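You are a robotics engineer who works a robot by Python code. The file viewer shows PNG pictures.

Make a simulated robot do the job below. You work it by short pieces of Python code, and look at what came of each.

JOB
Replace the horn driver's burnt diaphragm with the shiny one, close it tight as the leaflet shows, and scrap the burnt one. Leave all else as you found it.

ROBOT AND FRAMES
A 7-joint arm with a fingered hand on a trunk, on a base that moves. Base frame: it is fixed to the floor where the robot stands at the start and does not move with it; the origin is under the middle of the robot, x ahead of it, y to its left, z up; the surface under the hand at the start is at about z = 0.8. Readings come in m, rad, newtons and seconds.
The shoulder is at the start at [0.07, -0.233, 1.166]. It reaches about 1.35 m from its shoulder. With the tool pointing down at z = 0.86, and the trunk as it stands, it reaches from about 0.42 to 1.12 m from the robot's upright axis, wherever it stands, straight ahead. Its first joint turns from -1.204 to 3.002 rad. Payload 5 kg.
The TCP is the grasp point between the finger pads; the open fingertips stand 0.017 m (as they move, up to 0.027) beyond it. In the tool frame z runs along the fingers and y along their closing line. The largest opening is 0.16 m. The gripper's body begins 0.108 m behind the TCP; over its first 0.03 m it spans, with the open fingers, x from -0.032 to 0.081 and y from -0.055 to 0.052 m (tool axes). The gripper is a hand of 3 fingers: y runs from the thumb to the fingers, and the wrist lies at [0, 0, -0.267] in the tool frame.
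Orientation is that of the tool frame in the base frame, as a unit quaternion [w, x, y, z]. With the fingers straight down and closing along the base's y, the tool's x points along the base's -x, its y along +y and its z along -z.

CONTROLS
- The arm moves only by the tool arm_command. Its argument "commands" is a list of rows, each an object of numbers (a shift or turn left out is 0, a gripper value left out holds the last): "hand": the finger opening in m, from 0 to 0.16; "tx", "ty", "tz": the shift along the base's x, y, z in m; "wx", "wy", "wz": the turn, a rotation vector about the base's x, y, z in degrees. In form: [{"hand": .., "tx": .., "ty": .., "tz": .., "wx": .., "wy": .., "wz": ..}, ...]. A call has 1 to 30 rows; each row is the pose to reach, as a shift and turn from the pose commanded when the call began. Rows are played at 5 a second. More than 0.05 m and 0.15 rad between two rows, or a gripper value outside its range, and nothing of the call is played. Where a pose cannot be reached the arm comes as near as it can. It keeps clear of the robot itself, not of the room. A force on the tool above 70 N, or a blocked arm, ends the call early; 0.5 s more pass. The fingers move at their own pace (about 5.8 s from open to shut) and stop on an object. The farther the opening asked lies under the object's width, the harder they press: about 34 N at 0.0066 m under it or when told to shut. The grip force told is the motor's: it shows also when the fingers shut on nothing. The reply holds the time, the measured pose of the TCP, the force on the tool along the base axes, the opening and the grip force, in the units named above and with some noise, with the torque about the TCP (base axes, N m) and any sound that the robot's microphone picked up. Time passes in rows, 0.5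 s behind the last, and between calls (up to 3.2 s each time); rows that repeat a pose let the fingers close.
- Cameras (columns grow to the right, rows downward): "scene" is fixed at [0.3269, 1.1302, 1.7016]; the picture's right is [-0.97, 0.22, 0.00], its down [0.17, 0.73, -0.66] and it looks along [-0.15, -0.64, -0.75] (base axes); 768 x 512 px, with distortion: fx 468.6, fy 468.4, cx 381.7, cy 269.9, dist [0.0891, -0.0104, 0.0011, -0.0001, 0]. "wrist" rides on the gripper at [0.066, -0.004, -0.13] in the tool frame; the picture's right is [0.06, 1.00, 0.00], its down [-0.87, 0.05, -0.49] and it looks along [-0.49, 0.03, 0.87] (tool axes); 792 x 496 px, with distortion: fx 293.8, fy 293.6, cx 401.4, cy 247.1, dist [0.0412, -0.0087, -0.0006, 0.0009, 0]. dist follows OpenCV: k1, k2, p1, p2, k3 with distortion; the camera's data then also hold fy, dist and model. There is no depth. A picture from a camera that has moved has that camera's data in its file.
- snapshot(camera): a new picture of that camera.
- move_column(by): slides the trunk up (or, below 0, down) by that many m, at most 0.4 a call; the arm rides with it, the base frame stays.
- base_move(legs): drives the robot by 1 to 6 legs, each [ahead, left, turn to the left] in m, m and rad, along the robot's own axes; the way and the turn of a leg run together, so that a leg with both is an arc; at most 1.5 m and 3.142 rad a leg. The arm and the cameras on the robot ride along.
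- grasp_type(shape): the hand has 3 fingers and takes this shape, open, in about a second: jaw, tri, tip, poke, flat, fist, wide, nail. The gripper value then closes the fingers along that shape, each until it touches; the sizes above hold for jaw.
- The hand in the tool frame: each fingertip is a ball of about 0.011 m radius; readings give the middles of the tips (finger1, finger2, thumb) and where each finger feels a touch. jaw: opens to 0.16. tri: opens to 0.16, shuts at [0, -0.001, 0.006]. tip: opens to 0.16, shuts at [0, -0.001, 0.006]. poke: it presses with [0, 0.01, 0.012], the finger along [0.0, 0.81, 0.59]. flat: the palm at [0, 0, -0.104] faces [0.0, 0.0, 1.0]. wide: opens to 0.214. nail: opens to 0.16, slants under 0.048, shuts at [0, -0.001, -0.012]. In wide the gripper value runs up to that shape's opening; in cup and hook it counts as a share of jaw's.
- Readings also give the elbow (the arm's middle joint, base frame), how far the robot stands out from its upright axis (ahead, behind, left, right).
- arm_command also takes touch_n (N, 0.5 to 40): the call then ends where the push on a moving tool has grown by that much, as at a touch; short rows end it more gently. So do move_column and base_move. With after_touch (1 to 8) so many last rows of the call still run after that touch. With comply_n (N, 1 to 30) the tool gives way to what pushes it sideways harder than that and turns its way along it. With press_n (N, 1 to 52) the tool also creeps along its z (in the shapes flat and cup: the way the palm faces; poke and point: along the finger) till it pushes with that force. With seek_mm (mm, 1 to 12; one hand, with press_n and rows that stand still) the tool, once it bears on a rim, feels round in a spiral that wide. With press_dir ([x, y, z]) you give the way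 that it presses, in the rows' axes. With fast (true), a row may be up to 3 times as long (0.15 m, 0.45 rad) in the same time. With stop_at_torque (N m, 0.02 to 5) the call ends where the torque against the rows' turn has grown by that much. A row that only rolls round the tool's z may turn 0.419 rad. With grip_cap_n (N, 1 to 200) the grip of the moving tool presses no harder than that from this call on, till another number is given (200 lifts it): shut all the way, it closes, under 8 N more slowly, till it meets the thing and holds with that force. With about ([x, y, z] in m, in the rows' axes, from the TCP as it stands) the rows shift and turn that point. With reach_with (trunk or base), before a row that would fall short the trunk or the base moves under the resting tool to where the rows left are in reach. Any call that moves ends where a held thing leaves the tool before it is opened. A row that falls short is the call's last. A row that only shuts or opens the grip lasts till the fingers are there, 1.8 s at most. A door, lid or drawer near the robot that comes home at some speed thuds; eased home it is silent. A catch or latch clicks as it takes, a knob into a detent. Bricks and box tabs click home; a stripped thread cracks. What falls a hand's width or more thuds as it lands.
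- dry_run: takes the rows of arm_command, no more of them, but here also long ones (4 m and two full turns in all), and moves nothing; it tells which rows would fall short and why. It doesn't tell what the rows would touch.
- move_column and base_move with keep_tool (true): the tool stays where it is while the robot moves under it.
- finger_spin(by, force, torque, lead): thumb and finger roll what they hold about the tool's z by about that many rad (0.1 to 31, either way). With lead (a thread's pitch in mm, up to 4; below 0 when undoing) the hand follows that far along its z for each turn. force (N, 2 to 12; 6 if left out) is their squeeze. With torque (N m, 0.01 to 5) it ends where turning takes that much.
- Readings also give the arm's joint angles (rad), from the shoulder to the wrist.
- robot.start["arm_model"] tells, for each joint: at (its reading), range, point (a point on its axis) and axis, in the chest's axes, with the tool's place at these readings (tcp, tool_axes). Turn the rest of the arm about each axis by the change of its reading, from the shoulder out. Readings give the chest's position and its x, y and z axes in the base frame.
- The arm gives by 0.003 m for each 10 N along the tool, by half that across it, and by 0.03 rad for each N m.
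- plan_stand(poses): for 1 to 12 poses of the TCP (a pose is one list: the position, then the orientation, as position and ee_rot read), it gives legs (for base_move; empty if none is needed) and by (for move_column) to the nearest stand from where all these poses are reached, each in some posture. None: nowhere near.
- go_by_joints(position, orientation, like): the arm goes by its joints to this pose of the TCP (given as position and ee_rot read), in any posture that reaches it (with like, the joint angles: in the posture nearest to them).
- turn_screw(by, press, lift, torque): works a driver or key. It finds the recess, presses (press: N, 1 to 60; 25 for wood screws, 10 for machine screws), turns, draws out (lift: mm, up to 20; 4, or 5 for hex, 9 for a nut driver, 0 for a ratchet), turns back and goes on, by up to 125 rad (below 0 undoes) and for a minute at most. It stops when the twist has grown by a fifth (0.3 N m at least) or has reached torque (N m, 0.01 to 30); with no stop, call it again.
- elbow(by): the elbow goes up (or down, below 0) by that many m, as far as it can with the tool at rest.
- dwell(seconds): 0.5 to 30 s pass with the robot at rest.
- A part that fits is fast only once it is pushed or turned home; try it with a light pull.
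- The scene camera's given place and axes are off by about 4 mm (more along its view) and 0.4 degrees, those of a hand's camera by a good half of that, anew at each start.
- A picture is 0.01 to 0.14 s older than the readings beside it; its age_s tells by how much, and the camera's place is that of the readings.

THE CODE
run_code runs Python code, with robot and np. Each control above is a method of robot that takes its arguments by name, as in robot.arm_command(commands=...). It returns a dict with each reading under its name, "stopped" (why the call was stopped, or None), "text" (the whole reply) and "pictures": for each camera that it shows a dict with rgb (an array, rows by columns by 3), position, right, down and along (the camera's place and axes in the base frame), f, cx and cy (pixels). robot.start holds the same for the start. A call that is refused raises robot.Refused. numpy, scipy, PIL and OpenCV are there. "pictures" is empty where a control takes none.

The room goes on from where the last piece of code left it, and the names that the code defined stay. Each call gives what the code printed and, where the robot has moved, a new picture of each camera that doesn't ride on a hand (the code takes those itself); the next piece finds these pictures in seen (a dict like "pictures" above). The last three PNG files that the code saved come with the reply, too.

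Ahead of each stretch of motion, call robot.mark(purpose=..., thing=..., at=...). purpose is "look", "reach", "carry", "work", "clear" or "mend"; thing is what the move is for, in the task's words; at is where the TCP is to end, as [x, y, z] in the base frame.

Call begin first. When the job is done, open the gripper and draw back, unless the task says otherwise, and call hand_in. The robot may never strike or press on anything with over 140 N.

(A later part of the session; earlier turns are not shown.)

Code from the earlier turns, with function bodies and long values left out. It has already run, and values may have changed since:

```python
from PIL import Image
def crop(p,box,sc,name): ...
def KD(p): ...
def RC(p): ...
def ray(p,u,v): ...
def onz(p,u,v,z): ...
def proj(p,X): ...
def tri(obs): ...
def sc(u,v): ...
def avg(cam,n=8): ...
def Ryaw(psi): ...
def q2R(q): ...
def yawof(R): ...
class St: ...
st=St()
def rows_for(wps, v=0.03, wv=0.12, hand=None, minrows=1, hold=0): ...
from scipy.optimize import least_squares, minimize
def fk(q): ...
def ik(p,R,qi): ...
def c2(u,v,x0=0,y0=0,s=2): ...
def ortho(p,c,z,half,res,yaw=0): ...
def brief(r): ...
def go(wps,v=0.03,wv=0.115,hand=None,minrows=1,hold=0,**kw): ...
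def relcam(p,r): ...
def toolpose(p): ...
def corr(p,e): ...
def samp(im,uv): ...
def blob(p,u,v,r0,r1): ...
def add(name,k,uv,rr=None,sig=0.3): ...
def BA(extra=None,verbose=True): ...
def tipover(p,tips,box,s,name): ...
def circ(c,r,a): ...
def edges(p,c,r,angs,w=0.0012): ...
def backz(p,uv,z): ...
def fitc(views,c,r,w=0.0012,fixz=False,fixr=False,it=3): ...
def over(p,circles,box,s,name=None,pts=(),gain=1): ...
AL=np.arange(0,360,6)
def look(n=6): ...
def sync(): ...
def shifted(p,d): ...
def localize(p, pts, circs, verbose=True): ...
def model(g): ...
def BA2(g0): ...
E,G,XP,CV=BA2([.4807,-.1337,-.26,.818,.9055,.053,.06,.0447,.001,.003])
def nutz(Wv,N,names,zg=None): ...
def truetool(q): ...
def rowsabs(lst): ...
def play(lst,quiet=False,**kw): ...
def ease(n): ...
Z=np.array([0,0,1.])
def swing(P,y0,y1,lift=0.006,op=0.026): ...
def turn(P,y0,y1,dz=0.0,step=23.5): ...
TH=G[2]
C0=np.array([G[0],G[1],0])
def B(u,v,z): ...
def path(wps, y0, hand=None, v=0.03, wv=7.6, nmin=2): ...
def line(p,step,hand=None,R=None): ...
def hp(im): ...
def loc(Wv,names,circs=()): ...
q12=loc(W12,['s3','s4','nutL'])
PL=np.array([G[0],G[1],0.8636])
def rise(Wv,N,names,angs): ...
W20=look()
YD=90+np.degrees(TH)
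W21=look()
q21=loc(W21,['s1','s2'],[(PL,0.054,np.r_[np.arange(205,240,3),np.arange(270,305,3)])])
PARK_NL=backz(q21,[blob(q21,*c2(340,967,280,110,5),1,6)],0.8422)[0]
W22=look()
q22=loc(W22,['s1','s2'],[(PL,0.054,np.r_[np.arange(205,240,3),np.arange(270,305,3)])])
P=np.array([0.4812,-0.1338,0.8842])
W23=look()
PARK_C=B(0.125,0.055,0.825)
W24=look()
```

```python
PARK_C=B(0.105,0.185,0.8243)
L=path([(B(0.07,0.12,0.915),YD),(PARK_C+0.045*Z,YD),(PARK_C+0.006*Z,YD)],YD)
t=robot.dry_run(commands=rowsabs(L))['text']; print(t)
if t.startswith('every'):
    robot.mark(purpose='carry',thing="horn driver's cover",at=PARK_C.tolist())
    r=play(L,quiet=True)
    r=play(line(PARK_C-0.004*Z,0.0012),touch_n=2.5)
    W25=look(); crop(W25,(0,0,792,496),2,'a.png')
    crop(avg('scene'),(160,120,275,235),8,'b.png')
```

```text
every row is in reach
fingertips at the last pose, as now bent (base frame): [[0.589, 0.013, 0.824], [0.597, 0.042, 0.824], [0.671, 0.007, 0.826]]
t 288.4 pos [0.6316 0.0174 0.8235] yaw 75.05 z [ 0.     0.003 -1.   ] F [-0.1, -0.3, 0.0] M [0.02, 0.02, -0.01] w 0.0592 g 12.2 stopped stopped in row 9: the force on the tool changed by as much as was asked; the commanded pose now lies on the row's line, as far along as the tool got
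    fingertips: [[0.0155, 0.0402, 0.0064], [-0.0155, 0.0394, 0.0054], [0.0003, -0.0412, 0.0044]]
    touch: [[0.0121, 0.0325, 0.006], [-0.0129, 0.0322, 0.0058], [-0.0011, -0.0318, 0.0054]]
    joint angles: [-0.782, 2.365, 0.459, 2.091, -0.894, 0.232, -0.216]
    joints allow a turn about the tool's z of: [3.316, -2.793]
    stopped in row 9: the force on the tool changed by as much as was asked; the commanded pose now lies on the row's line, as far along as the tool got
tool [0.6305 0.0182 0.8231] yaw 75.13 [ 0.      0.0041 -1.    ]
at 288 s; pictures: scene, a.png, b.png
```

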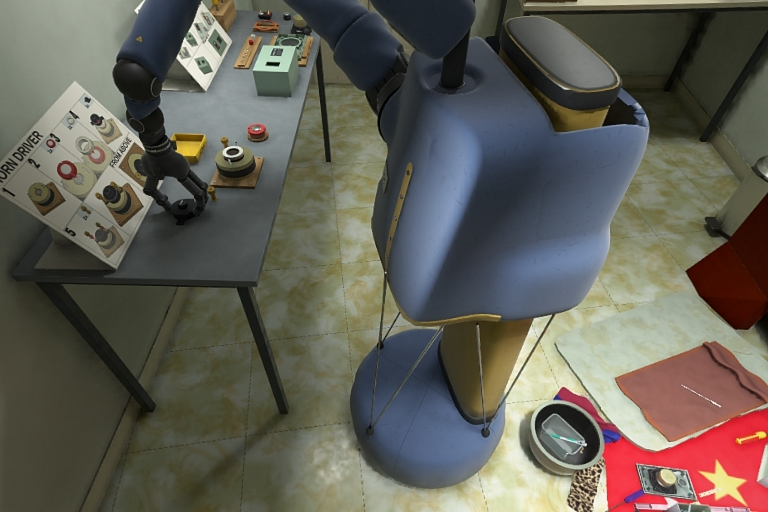

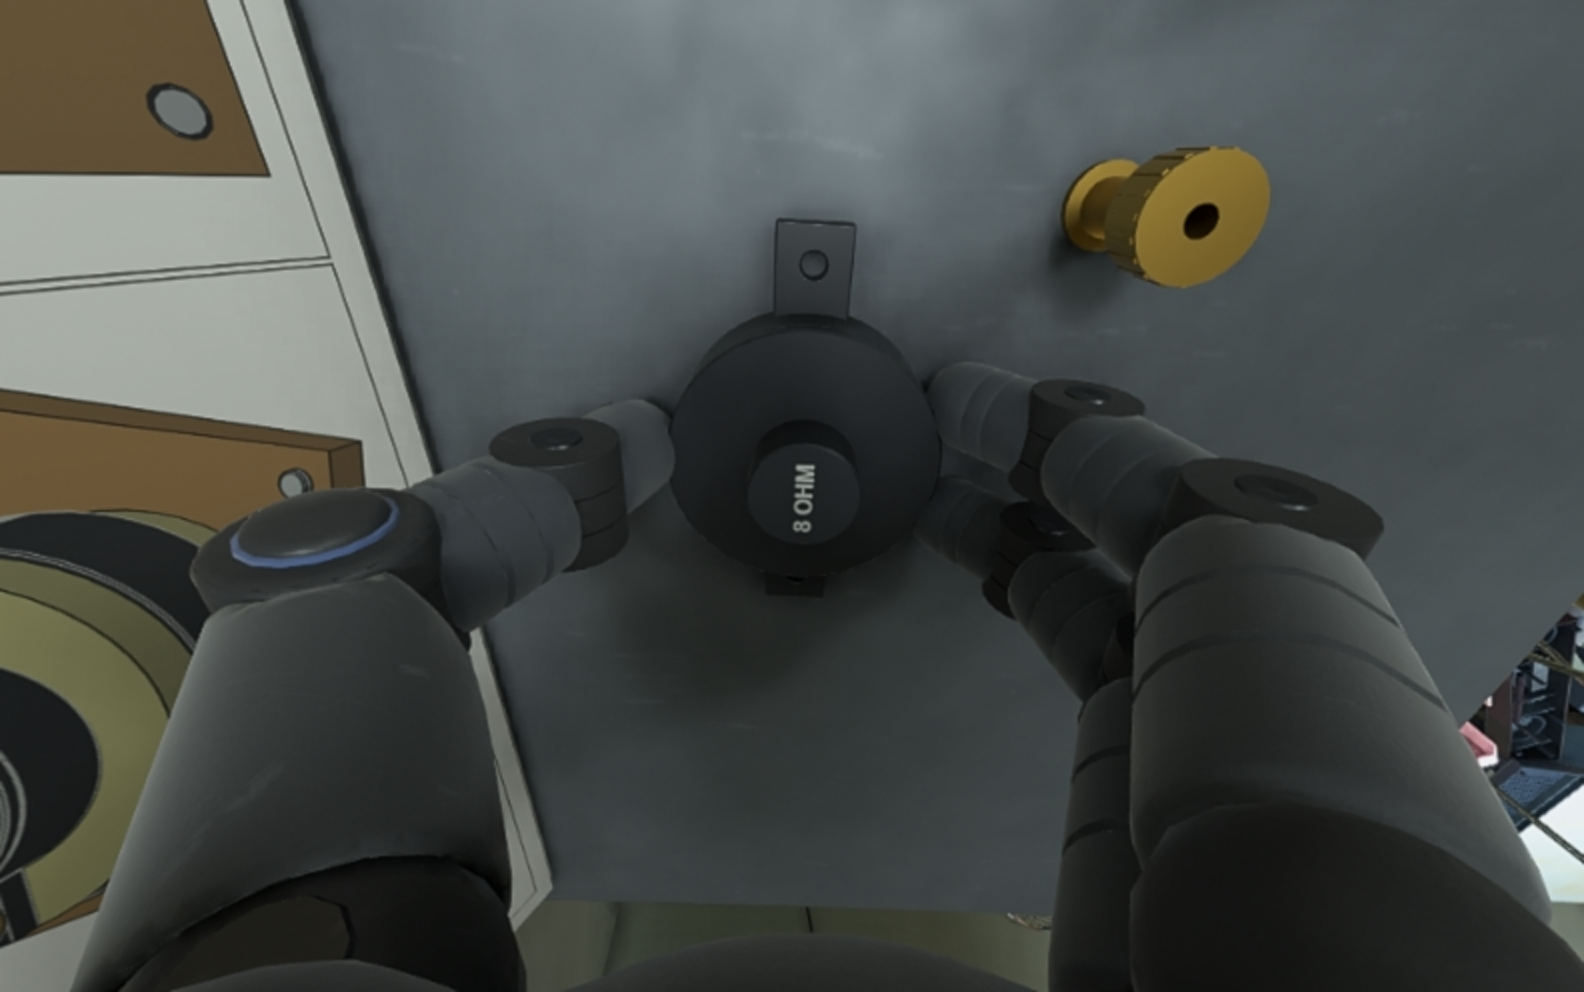

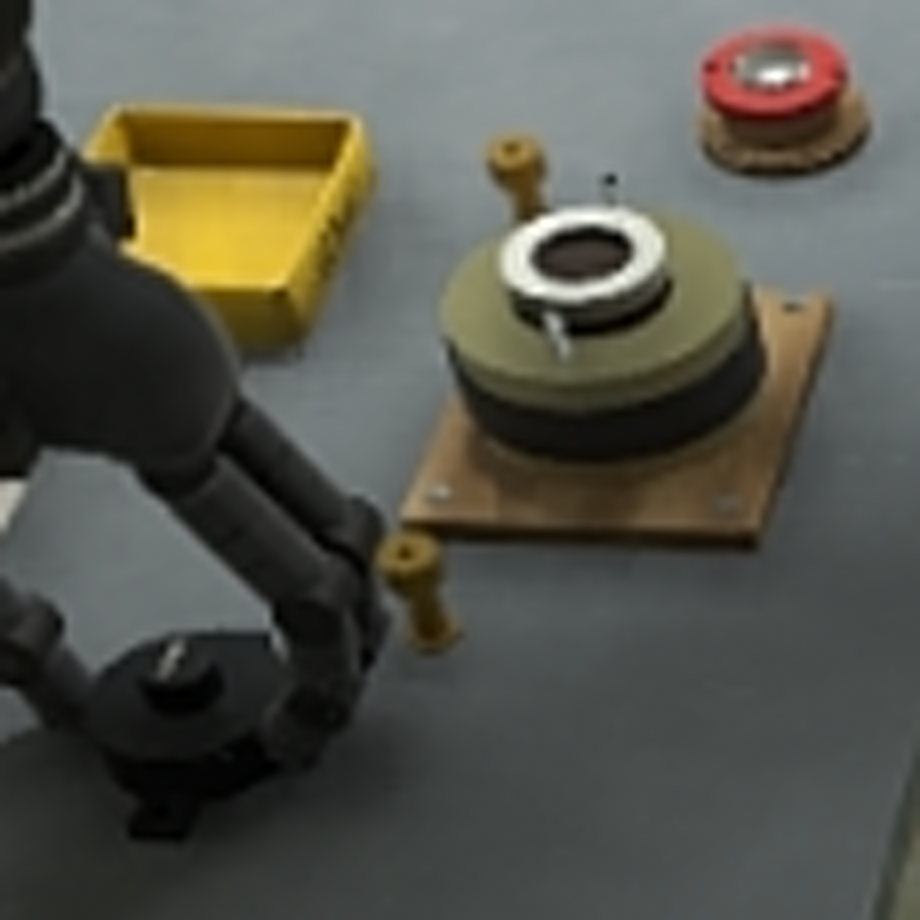

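```python
st.p=np.array([PARK_C[0],PARK_C[1],0.8236]); st.R=Ryaw(YD); PARK_C=st.p.copy()
robot.mark(purpose='clear',thing="horn driver's cover",at=(PARK_C+0.045*Z).tolist())
r=play([(st.p,st.R,0.076)]+line(PARK_C+0.045*Z,0.013,0.076),quiet=True)
W26=look(); crop(W26,(0,0,792,496),2,'a.png')
robot.mark(purpose='reach',thing="white ring on the diaphragm",at=B(0,0,0.885).tolist())
r=play(path([(B(0.085,0.15,0.915),YD),(B(0.03,0.05,0.93),YD),(B(0,0,0.918),YD)],YD,0.072,v=0.025))
W27=look(); over(W27,[],(290,80,510,290),5,'b.png',gain=1.3)
PA=np.r_[np.arange(205,240,3),np.arange(270,305,3),np.arange(20,60,4),np.arange(90,130,4)]
q27=loc(W27,['s1','s2'],[(PL,0.054,PA)])
```

```text
tool [0.63   0.0187 0.867 ] yaw 75.13 [-0.0003  0.0035 -1.    ]
t 293.4 pos [ 0.4836 -0.1333  0.9159] yaw 75.05 z [ 0.002  0.001 -1.   ] F [-0.3, 0.6, 0.2] M [0.0, 0.02, -0.01] w 0.0715 g 0.1 stopped None
    fingertips: [[0.0146, 0.046, 0.0061], [-0.0154, 0.0455, 0.0057], [-0.0004, -0.0483, 0.005]]
    joint angles: [-0.147, 2.018, 0.087, 2.26, -1.227, 0.286, -0.511]
    joints allow a turn about the tool's z of: [3.491, -2.443]
tool [ 0.4823 -0.1336  0.9177] yaw 75.16 [ 0.001   0.0034 -1.    ]
loc [-0.0009  0.0008 -0.0003 -0.0001  0.0003 -0.0006] cost 8.0 54
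true tool [ 0.4814 -0.1329  0.9174] yaw 75.13 [ 0.0008  0.0033 -1.    ] cmd [ 0.481  -0.1335  0.918 ]
at 293 s; pictures: scene, a.png, b.png
```

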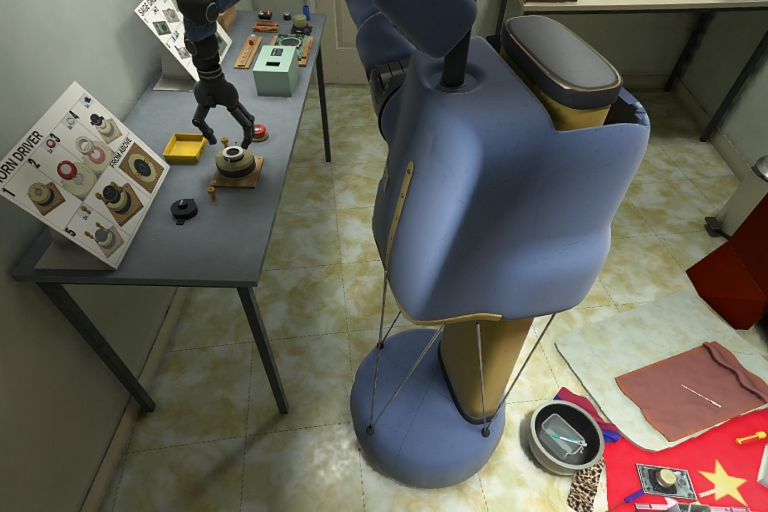

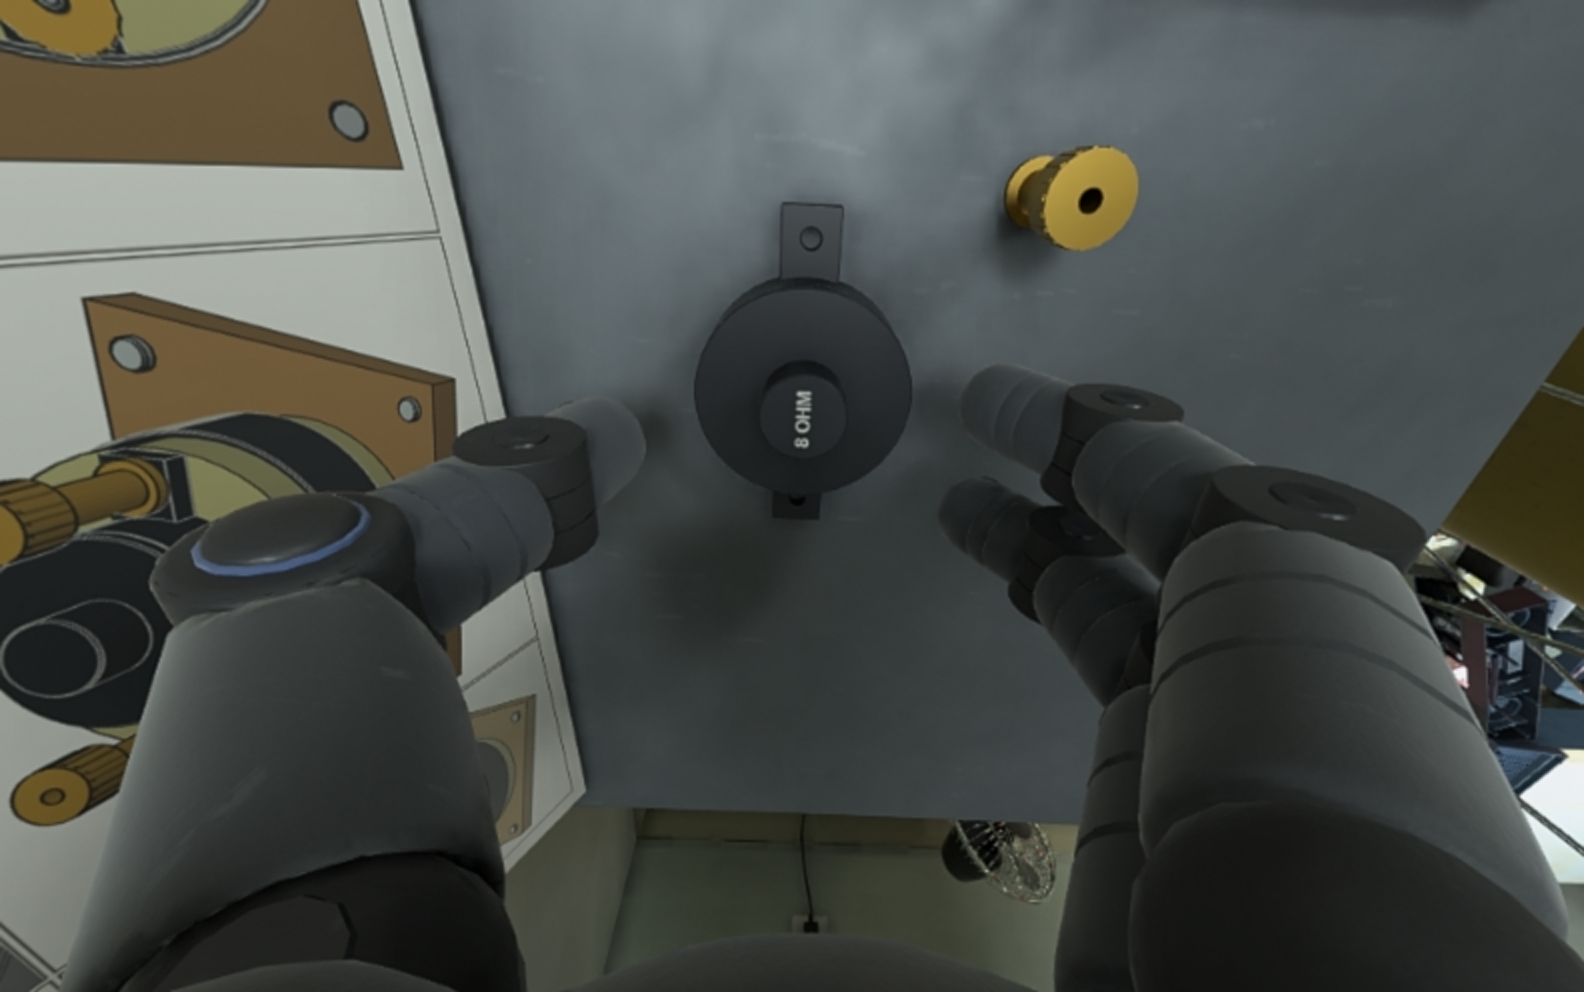

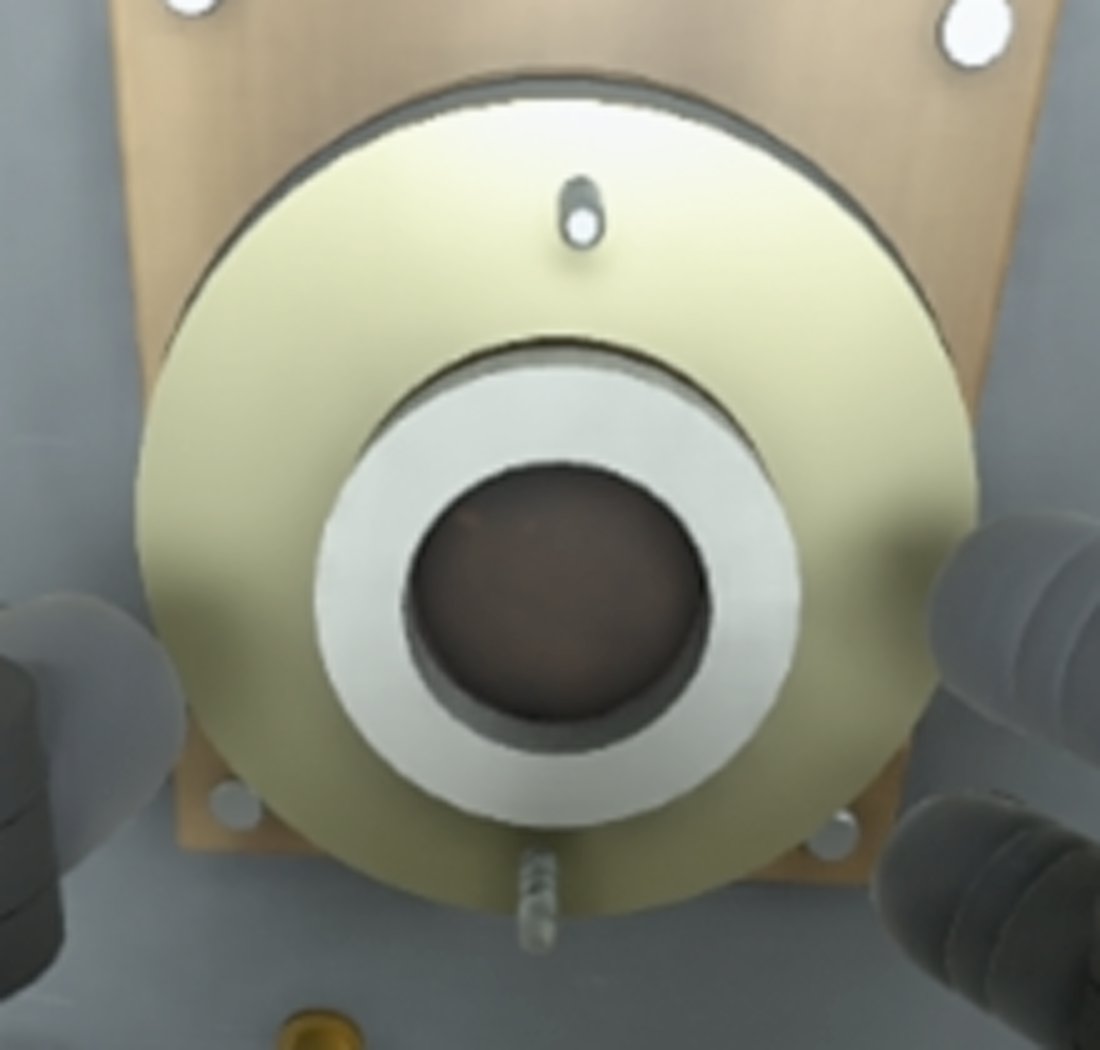

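```python
S1=avg('scene',12)
sp=[(XP['nutR'],sc(673,280)),(XP['nutL'],sc(617,420)),(XP['s1'],sc(872,466)),(XP['s4'],sc(518,653)),(XP['s3'],sc(806,662)),(PARK_NL,c2(407,551,160,120,8)),(np.array([0.5124,-0.2696,0.8422]),c2(512,151,160,120,8))]
s=least_squares(lambda d:np.r_[np.ravel([(proj(shifted(S1,d),X)[0]-uv)/0.25 for X,uv in sp]),d[:3]/0.004,d[3:]/0.007],np.zeros(6),x_scale=1e-3); DS=s.x; print(DS,s.fun.round(1))
def scene(n=10): return shifted(avg('scene',n),DS)
S1=shifted(S1,DS)
for z in (0.876,0.878,0.880,0.882): print(fitc([(q27,np.r_[np.arange(-30,180,4)])],B(0,0,z),0.0285,0.002,fixz=True),fitc([(q27,AL)],B(0,0,z),0.018,0.002,fixz=True))
print(fitc([(q27,np.r_[np.arange(-30,180,4)]),(S1,np.arange(180,340,5))],B(0,0,0.879),0.0285,0.003))
c=B(0,0,0)
cs=[(c+0.8795*Z,0.0285),(c+0.8715*Z,0.0285),(c+0.8636*Z,0.0293)]
over(S1,cs,(212,135,258,178),22,'a.png',gain=1.5,pts=[B(0,.044,.8836),B(0,-.044,.8836)]);
over(q27,cs,(345,110,460,280),7,'b.png',gain=1.3,pts=[B(0,.044,.8836),B(0,-.044,.8836)]);
nd=np.array([0.4106,-0.3215,0.8335])
Image.fromarray(np.hstack([over(q12,[(nd,.0293),(nd-.008*Z,.0293)],(375,335,440,400),12),over(scene(),[(nd,.0293),(nd-.008*Z,.0293)],(244,120,270,146),30)])).save('c.png')
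```

```text
[ 0.001  -0.0011 -0.     -0.0062  0.0083 -0.0028] [-0.4  1.5 -1.2  0.8  1.  -1.7  0.   0.2  0.3  0.4  0.  -1.1  0.3 -0.1
  0.3 -0.3 -0.  -0.9  1.2 -0.4]
(array([ 0.4813, -0.1318,  0.876 ,  0.0298]), 0.039, 53) (array([ 0.4812, -0.1342,  0.876 ,  0.0172]), 0.238, 55)
(array([ 0.4812, -0.1326,  0.878 ,  0.0295]), 0.037, 53) (array([ 0.4812, -0.1325,  0.878 ,  0.0189]), 0.035, 60)
(array([ 0.481 , -0.1333,  0.88  ,  0.0291]), 0.035, 53) (array([ 0.4811, -0.1333,  0.88  ,  0.0187]), 0.036, 60)
(array([ 0.4809, -0.1341,  0.882 ,  0.0288]), 0.037, 53) (array([ 0.4809, -0.1341,  0.882 ,  0.0184]), 0.035, 60)
(array([ 0.4809, -0.1338,  0.881 ,  0.029 ]), 0.069, 85)
at 293 s; pictures: a.png, b.png, c.png
```

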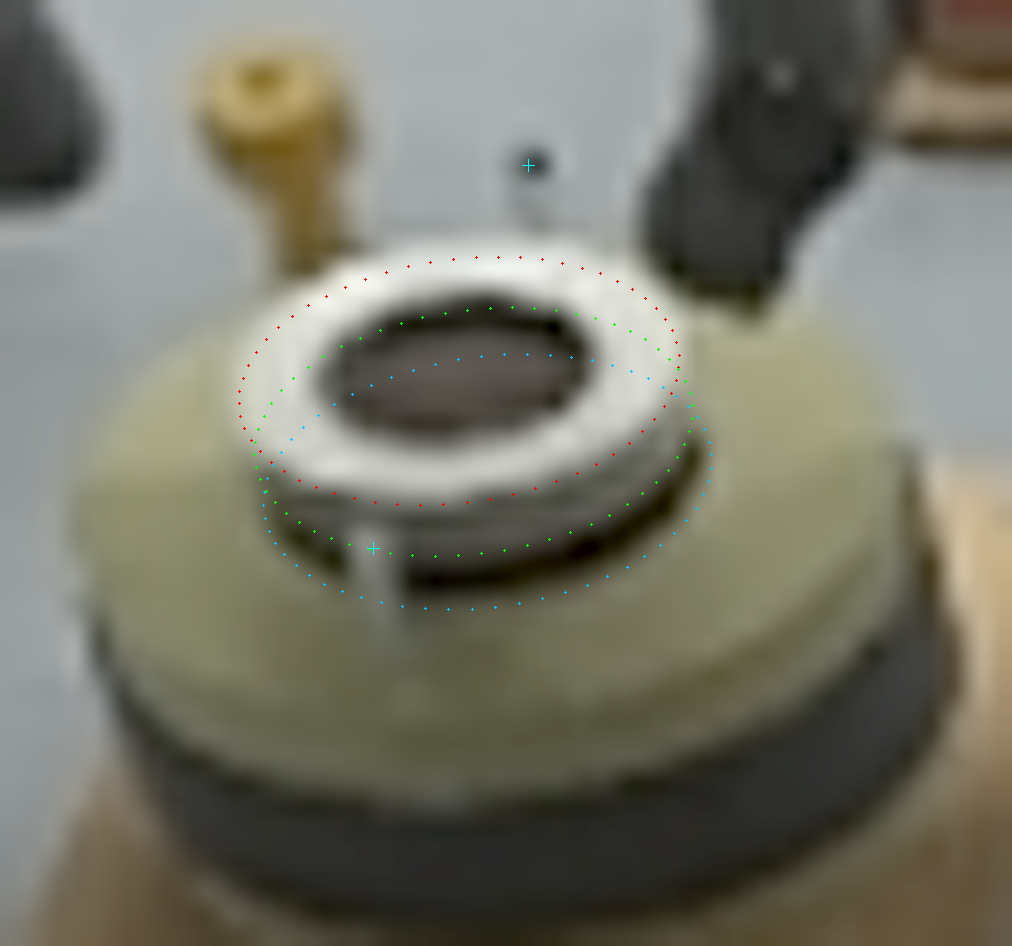

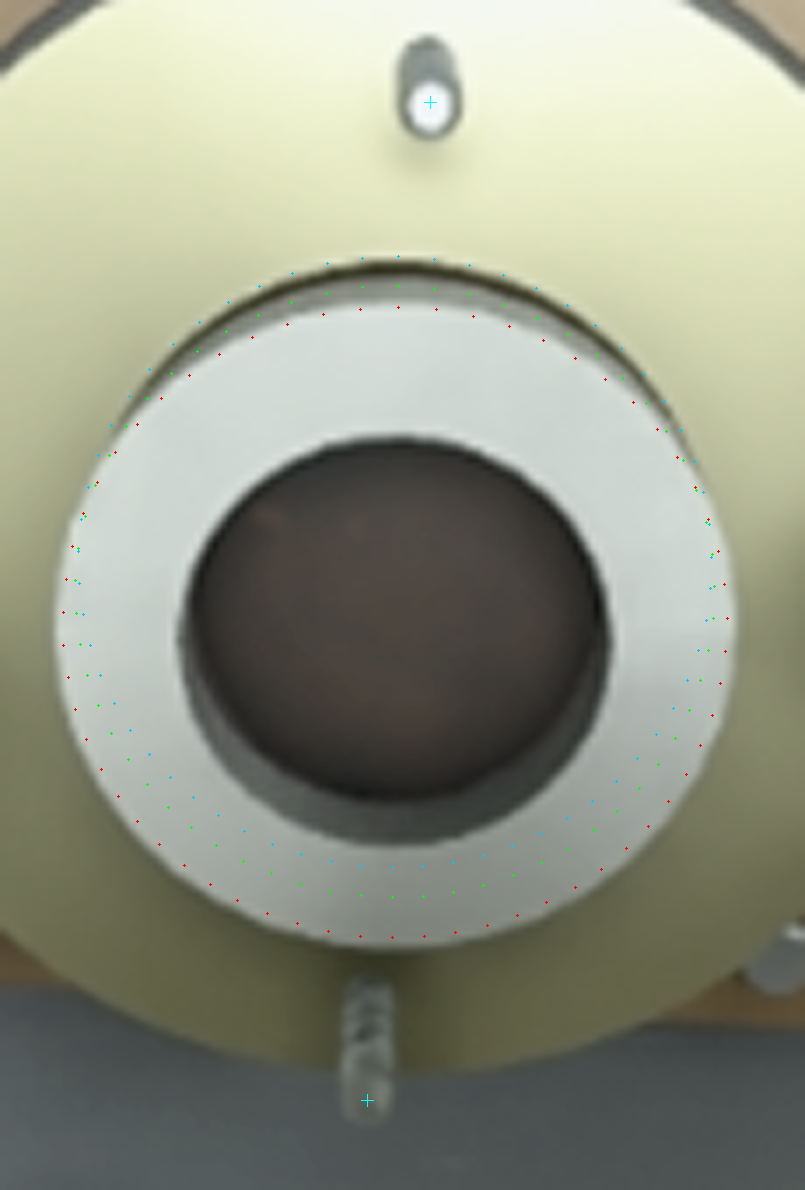

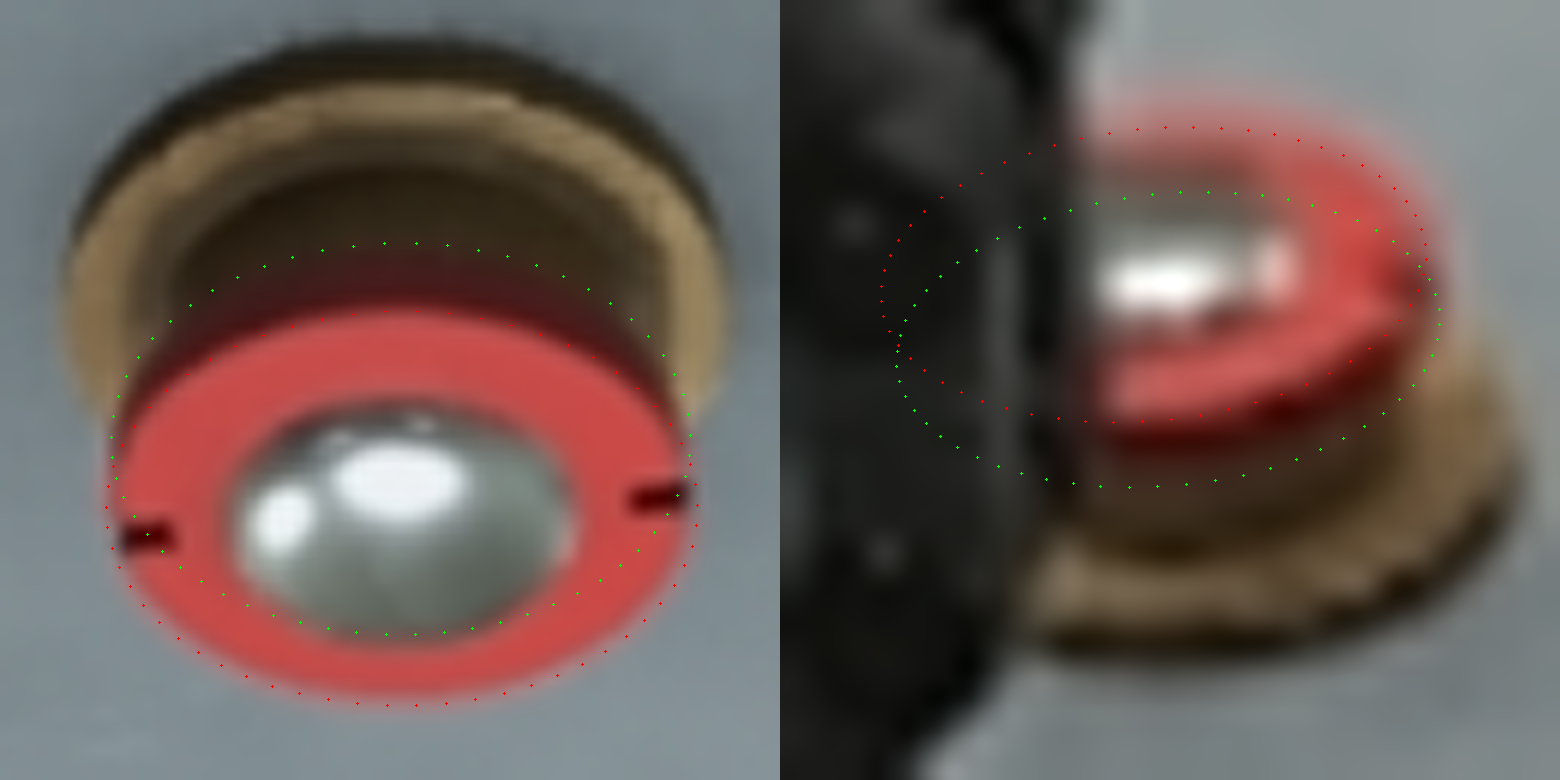

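```python
st.p=truetool(q27)[0]
P=B(0,0,0.884)
r=play(path([(P,YD)],YD,0.068,v=0.012)+[(P,Ryaw(YD),0.03),(P,Ryaw(YD),0.03)],grip_cap_n=9)
W28=look(); PB=np.r_[np.arange(205,240,3),np.arange(270,305,3)]; q28=loc(W28,['s1','s2'],[(PL,0.054,PB)])
PARK_R=B(0.10,-0.20,0.819)
robot.mark(purpose='carry',thing="white ring",at=PARK_R.tolist())
r=play([(P+d*Z,st.R,None) for d in (0.002,0.006,0.012,0.02,0.028,0.032)])
W29=look()
Image.fromarray(np.hstack([over(Wv,[],(290,80,510,320),3.5,gain=1.3) for Wv in (W28,W29)])).save('a.png')
crop(avg('scene'),(185,110,275,200),10,'b.png')
```

```text
t 295.7 pos [ 0.4824 -0.135   0.8829] yaw 75.14 z [-0.    -0.003 -1.   ] F [0.4, 0.2, 0.1] M [0.01, 0.0, -0.01] w 0.0497 g 8.8 stopped None
    mean force: [-0.06, 0.46, 0.07]
    fingertips: [[0.0147, 0.0355, 0.0063], [-0.0144, 0.0359, 0.0058], [-0.0003, -0.0365, 0.0045]]
    touch: [[0.01, 0.0276, 0.0064], [-0.0132, 0.028, 0.0061], [-0.0023, -0.0262, 0.0056]]
    joint angles: [-0.202, 1.997, 0.079, 2.262, -1.197, 0.223, -0.51]
    joints allow a turn about the tool's z of: [3.491, -2.443]
tool [ 0.4815 -0.1347  0.8837] yaw 75.03 [ 0.0012 -0.0006 -1.    ]
loc [-0.0007  0.0004  0.0003 -0.0003  0.0003  0.0008] cost 1.4 34
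true tool [ 0.4807 -0.1343  0.884 ] yaw 75.08 [ 0.0009 -0.0009 -1.    ] cmd [ 0.481  -0.1335  0.884 ]
t 297.4 pos [ 0.4816 -0.1352  0.9147] yaw 75.14 z [-0.    -0.003 -1.   ] F [-0.8, -0.5, -0.3] M [0.01, -0.03, 0.0] w 0.0494 g 9.0 stopped None
    fingertips: [[0.0147, 0.0355, 0.0063], [-0.0144, 0.0359, 0.0058], [-0.0003, -0.0365, 0.0045]]
    touch: [[0.0097, 0.0277, 0.0062], [-0.0126, 0.0277, 0.0064], [-0.0016, -0.0264, 0.0065]]
    joint angles: [-0.147, 2.019, 0.084, 2.26, -1.225, 0.283, -0.513]
    joints allow a turn about the tool's z of: [3.491, -2.443]
tool [ 0.4816 -0.1348  0.9158] yaw 75.17 [ 0.0006 -0.0004 -1.    ]
at 297 s; pictures: scene, a.png, b.png
```

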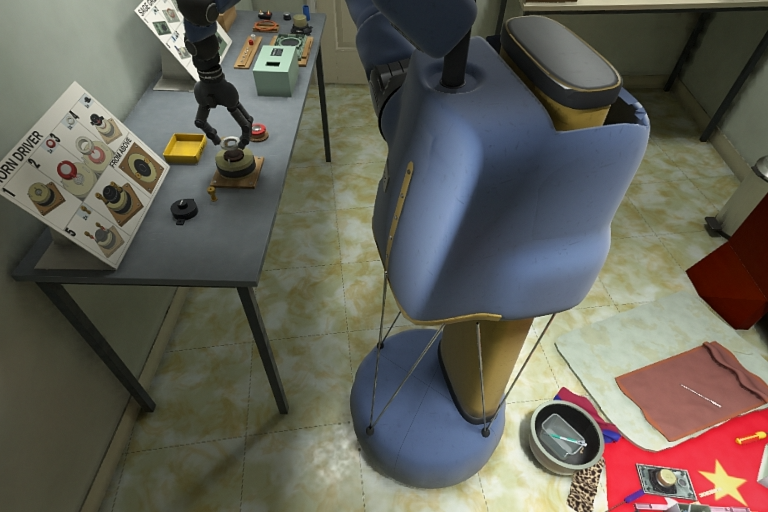

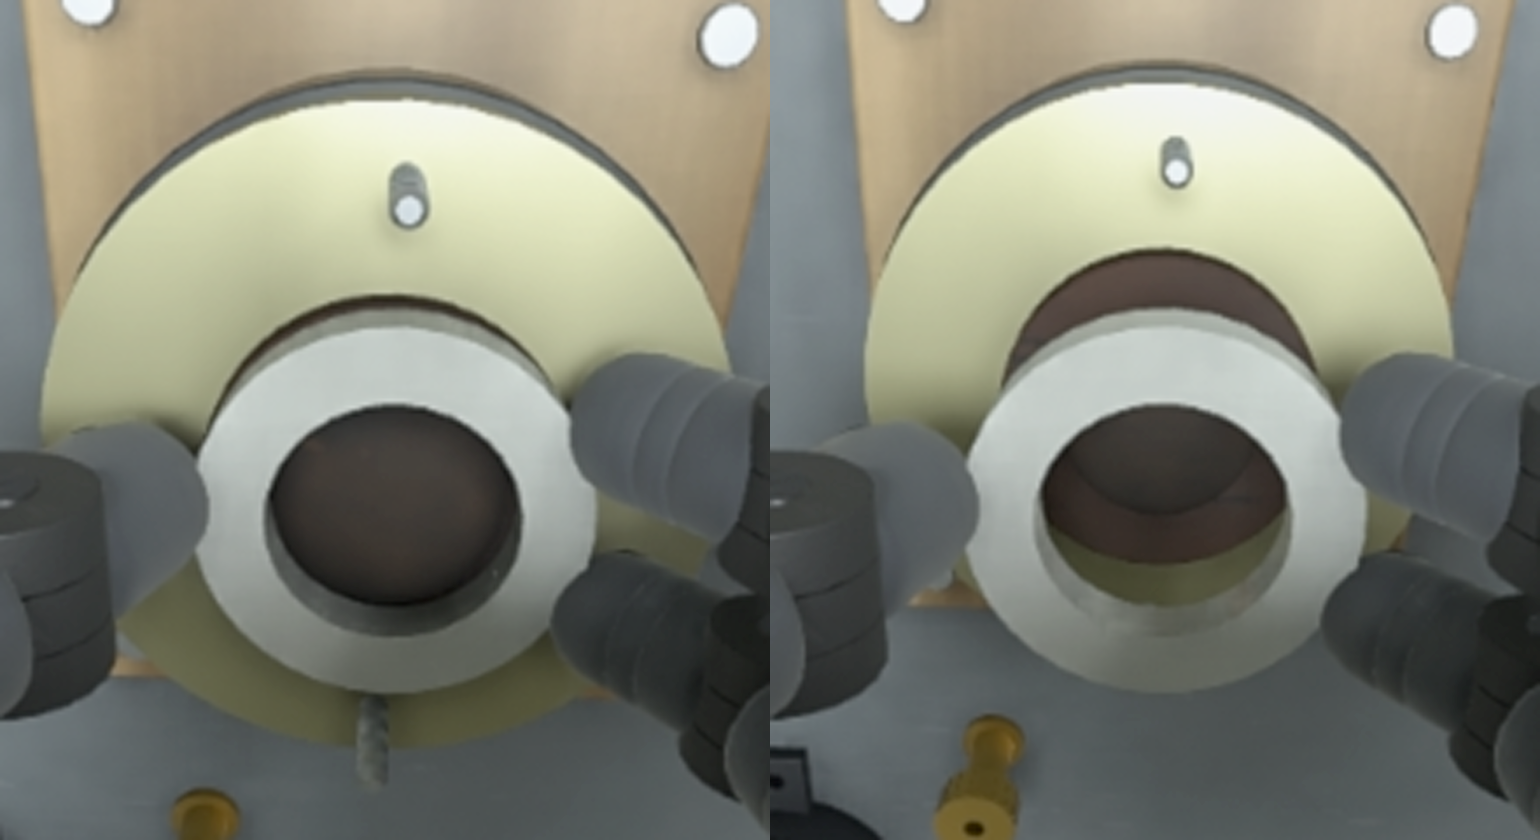

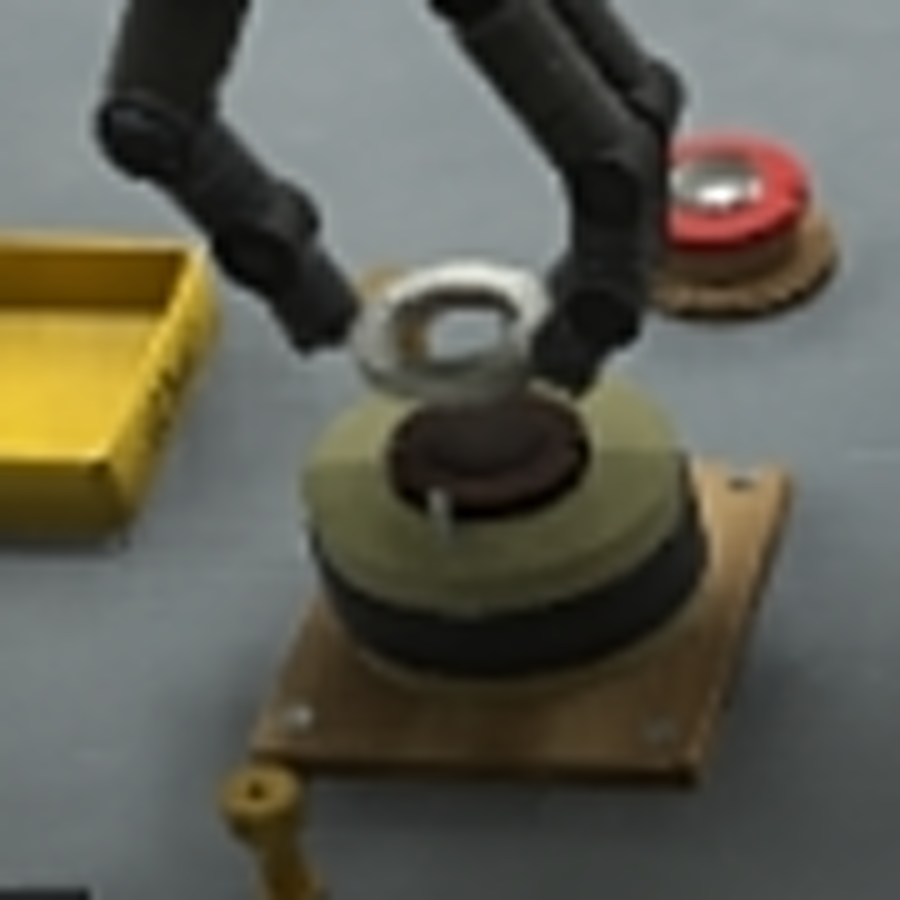

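```python
r=play(path([(B(0.065,-0.13,0.912),YD),(PARK_R+0.045*Z,YD),(PARK_R+0.008*Z,YD)],YD),quiet=True)
r=play(line(PARK_R-0.005*Z,0.0012),touch_n=2.5)
W30=look(); crop(W30,(0,0,792,496),2,'a.png')
crop(avg('scene'),(180,95,280,195),9,'b.png')
```

```text
t 302.3 pos [ 0.5283 -0.3533  0.8195] yaw 75.14 z [-0.002 -0.001 -1.   ] F [-0.3, -0.4, 0.4] M [0.01, -0.01, 0.0] w 0.0494 g 9.1 stopped stopped in row 9: the force on the tool changed by as much as was asked; the commanded pose now lies on the row's line, as far along as the tool got
    fingertips: [[0.0147, 0.0355, 0.0063], [-0.0144, 0.0359, 0.0058], [-0.0003, -0.0365, 0.0045]]
    touch: [[0.01, 0.0271, 0.0062], [-0.0132, 0.0294, 0.0069], [-0.0019, -0.0289, 0.0058]]
    joint angles: [-0.201, 1.95, -0.176, 1.819, -1.105, 0.258, -0.988]
    joints allow a turn about the tool's z of: [4.014, -2.269]
    stopped in row 9: the force on the tool changed by as much as was asked; the commanded pose now lies on the row's line, as far along as the tool got
tool [ 0.5269 -0.3518  0.8196] yaw 75.09 [-0.0019 -0.0007 -1.    ]
at 302 s; pictures: scene, a.png, b.png
```

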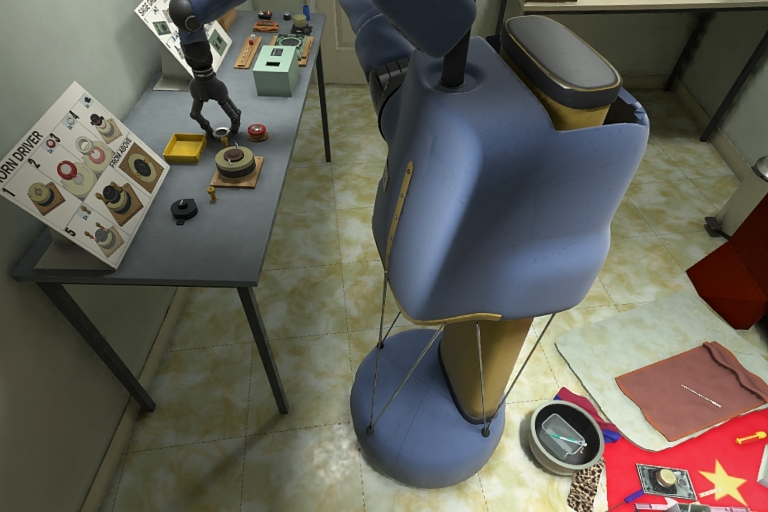

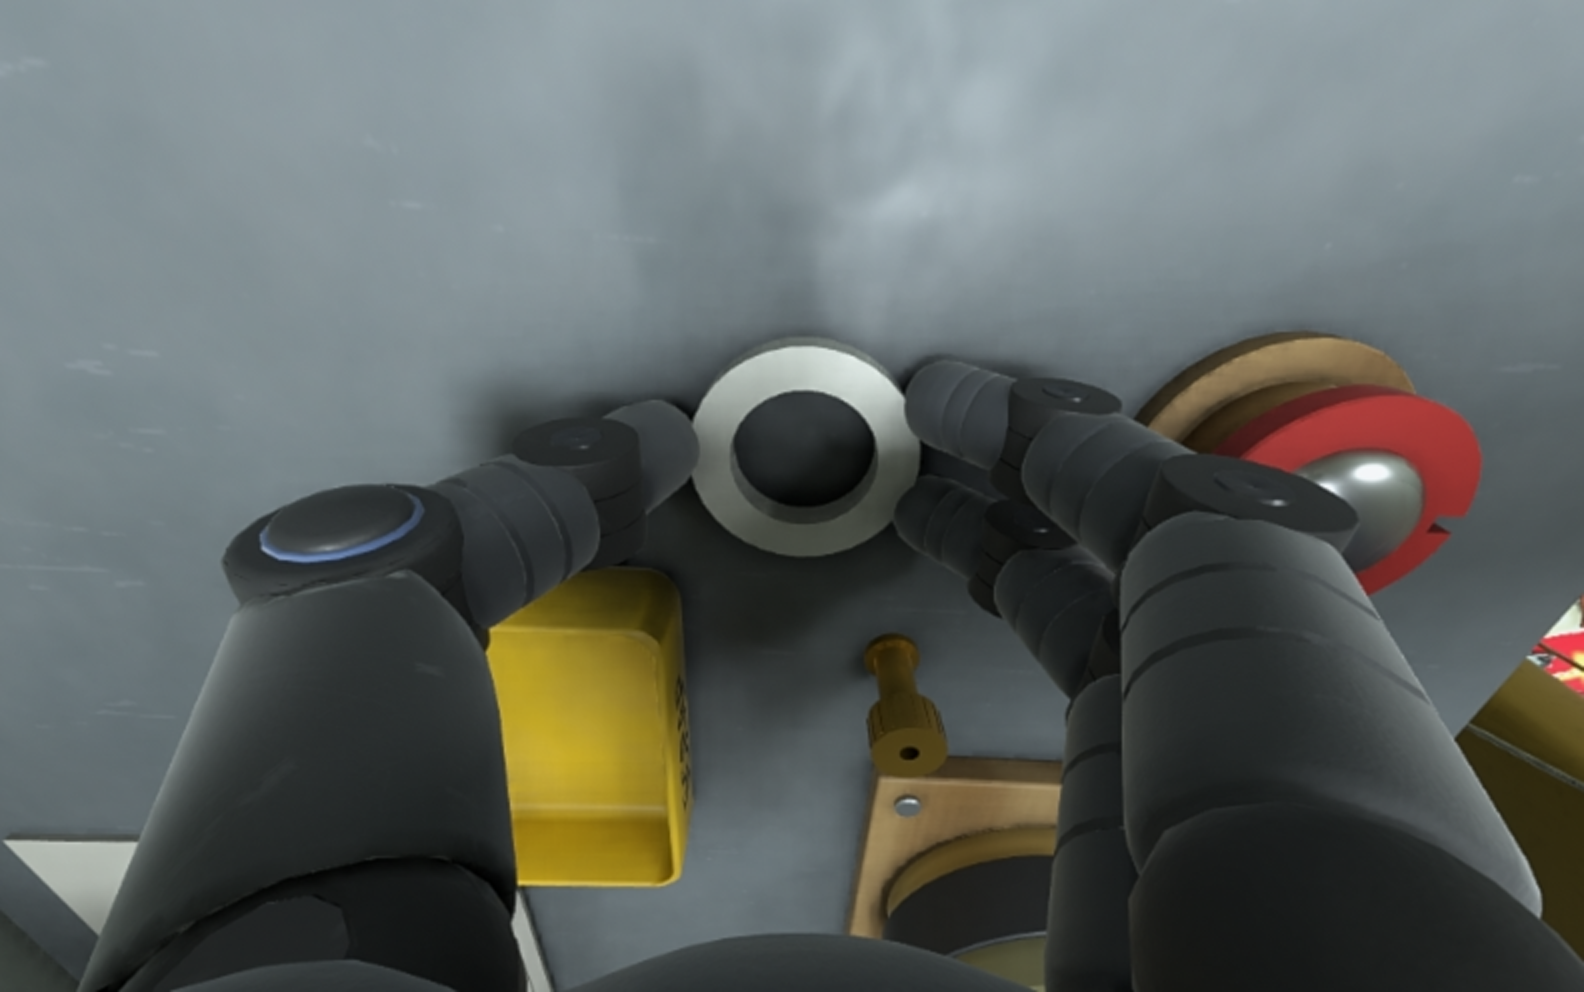

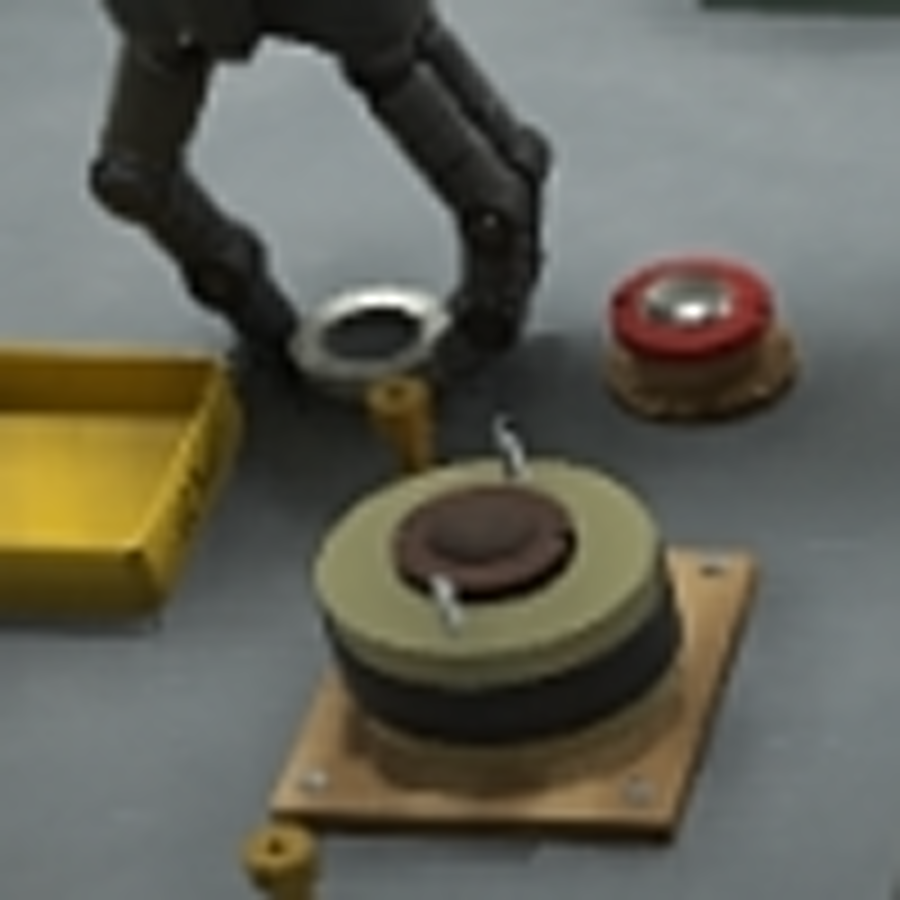

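```python
st.p=np.array([PARK_R[0]+0.0005,PARK_R[1],0.8195]); st.R=Ryaw(YD); PARK_R=st.p.copy()
robot.mark(purpose='clear',thing="white ring",at=(PARK_R+0.045*Z).tolist())
r=play([(st.p,st.R,0.066)]+line(PARK_R+0.045*Z,0.013,0.066),quiet=True)
W31=look(); crop(W31,(0,0,792,496),2,'a.png')
print('ring',fitc([(W31,np.arange(-30,180,4))],[PARK_R[0],PARK_R[1],0.814],0.029,0.003,fixr=True))
robot.mark(purpose='reach',thing="burnt diaphragm",at=B(0,0,0.880).tolist())
r=play(path([(B(0.08,-0.16,0.91),YD),(B(0.025,-0.05,0.925),YD),(B(0,0,0.912),YD)],YD,0.066,v=0.025))
W32=look(); over(W32,[],(290,80,510,290),5,'b.png',gain=1.5)
q32=loc(W32,['s1','s2'],[(PL,0.054,PA)])
print('burnt',fitc([(q32,np.arange(0,150,4))],B(0,0,0.8705),0.029,0.002,fixr=True))
Image.fromarray((255*(ortho(q32,C0,0.8705,0.04,0.00008,np.degrees(TH))/255.)**.6).astype(np.uint8)).save('c.png')
```

```text
tool [ 0.5268 -0.3521  0.8638] yaw 75.14 [ 0.0002  0.0005 -1.    ]
ring (array([ 0.5264, -0.3502,  0.8122,  0.029 ]), 0.036, 53)
t 307.1 pos [ 0.4803 -0.1355  0.9125] yaw 75.14 z [ 0.    -0.007 -1.   ] F [-0.1, -0.8, 0.0] M [-0.01, 0.06, -0.03] w 0.0656 g 0.1 stopped None
    fingertips: [[0.0151, 0.0424, 0.0055], [-0.0151, 0.044, 0.0056], [0.0, -0.0449, 0.0062]]
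    joint angles: [-0.141, 2.063, 0.037, 2.267, -1.164, 0.283, -0.503]
    joints allow a turn about the tool's z of: [3.491, -2.443]
tool [ 0.4795 -0.1335  0.9127] yaw 75.06 [-0.0011 -0.0036 -1.    ]
loc [-0.0002 -0.0006 -0.0002 -0.0011 -0.0003  0.0006] cost 10.2 54
true tool [ 0.4793 -0.1342  0.9124] yaw 75.09 [-0.0009 -0.0047 -1.    ] cmd [ 0.481  -0.1335  0.912 ]
burnt (array([ 0.4809, -0.1333,  0.8703,  0.029 ]), 0.039, 38)
at 307 s; pictures: scene, a.png, b.png, c.png
```

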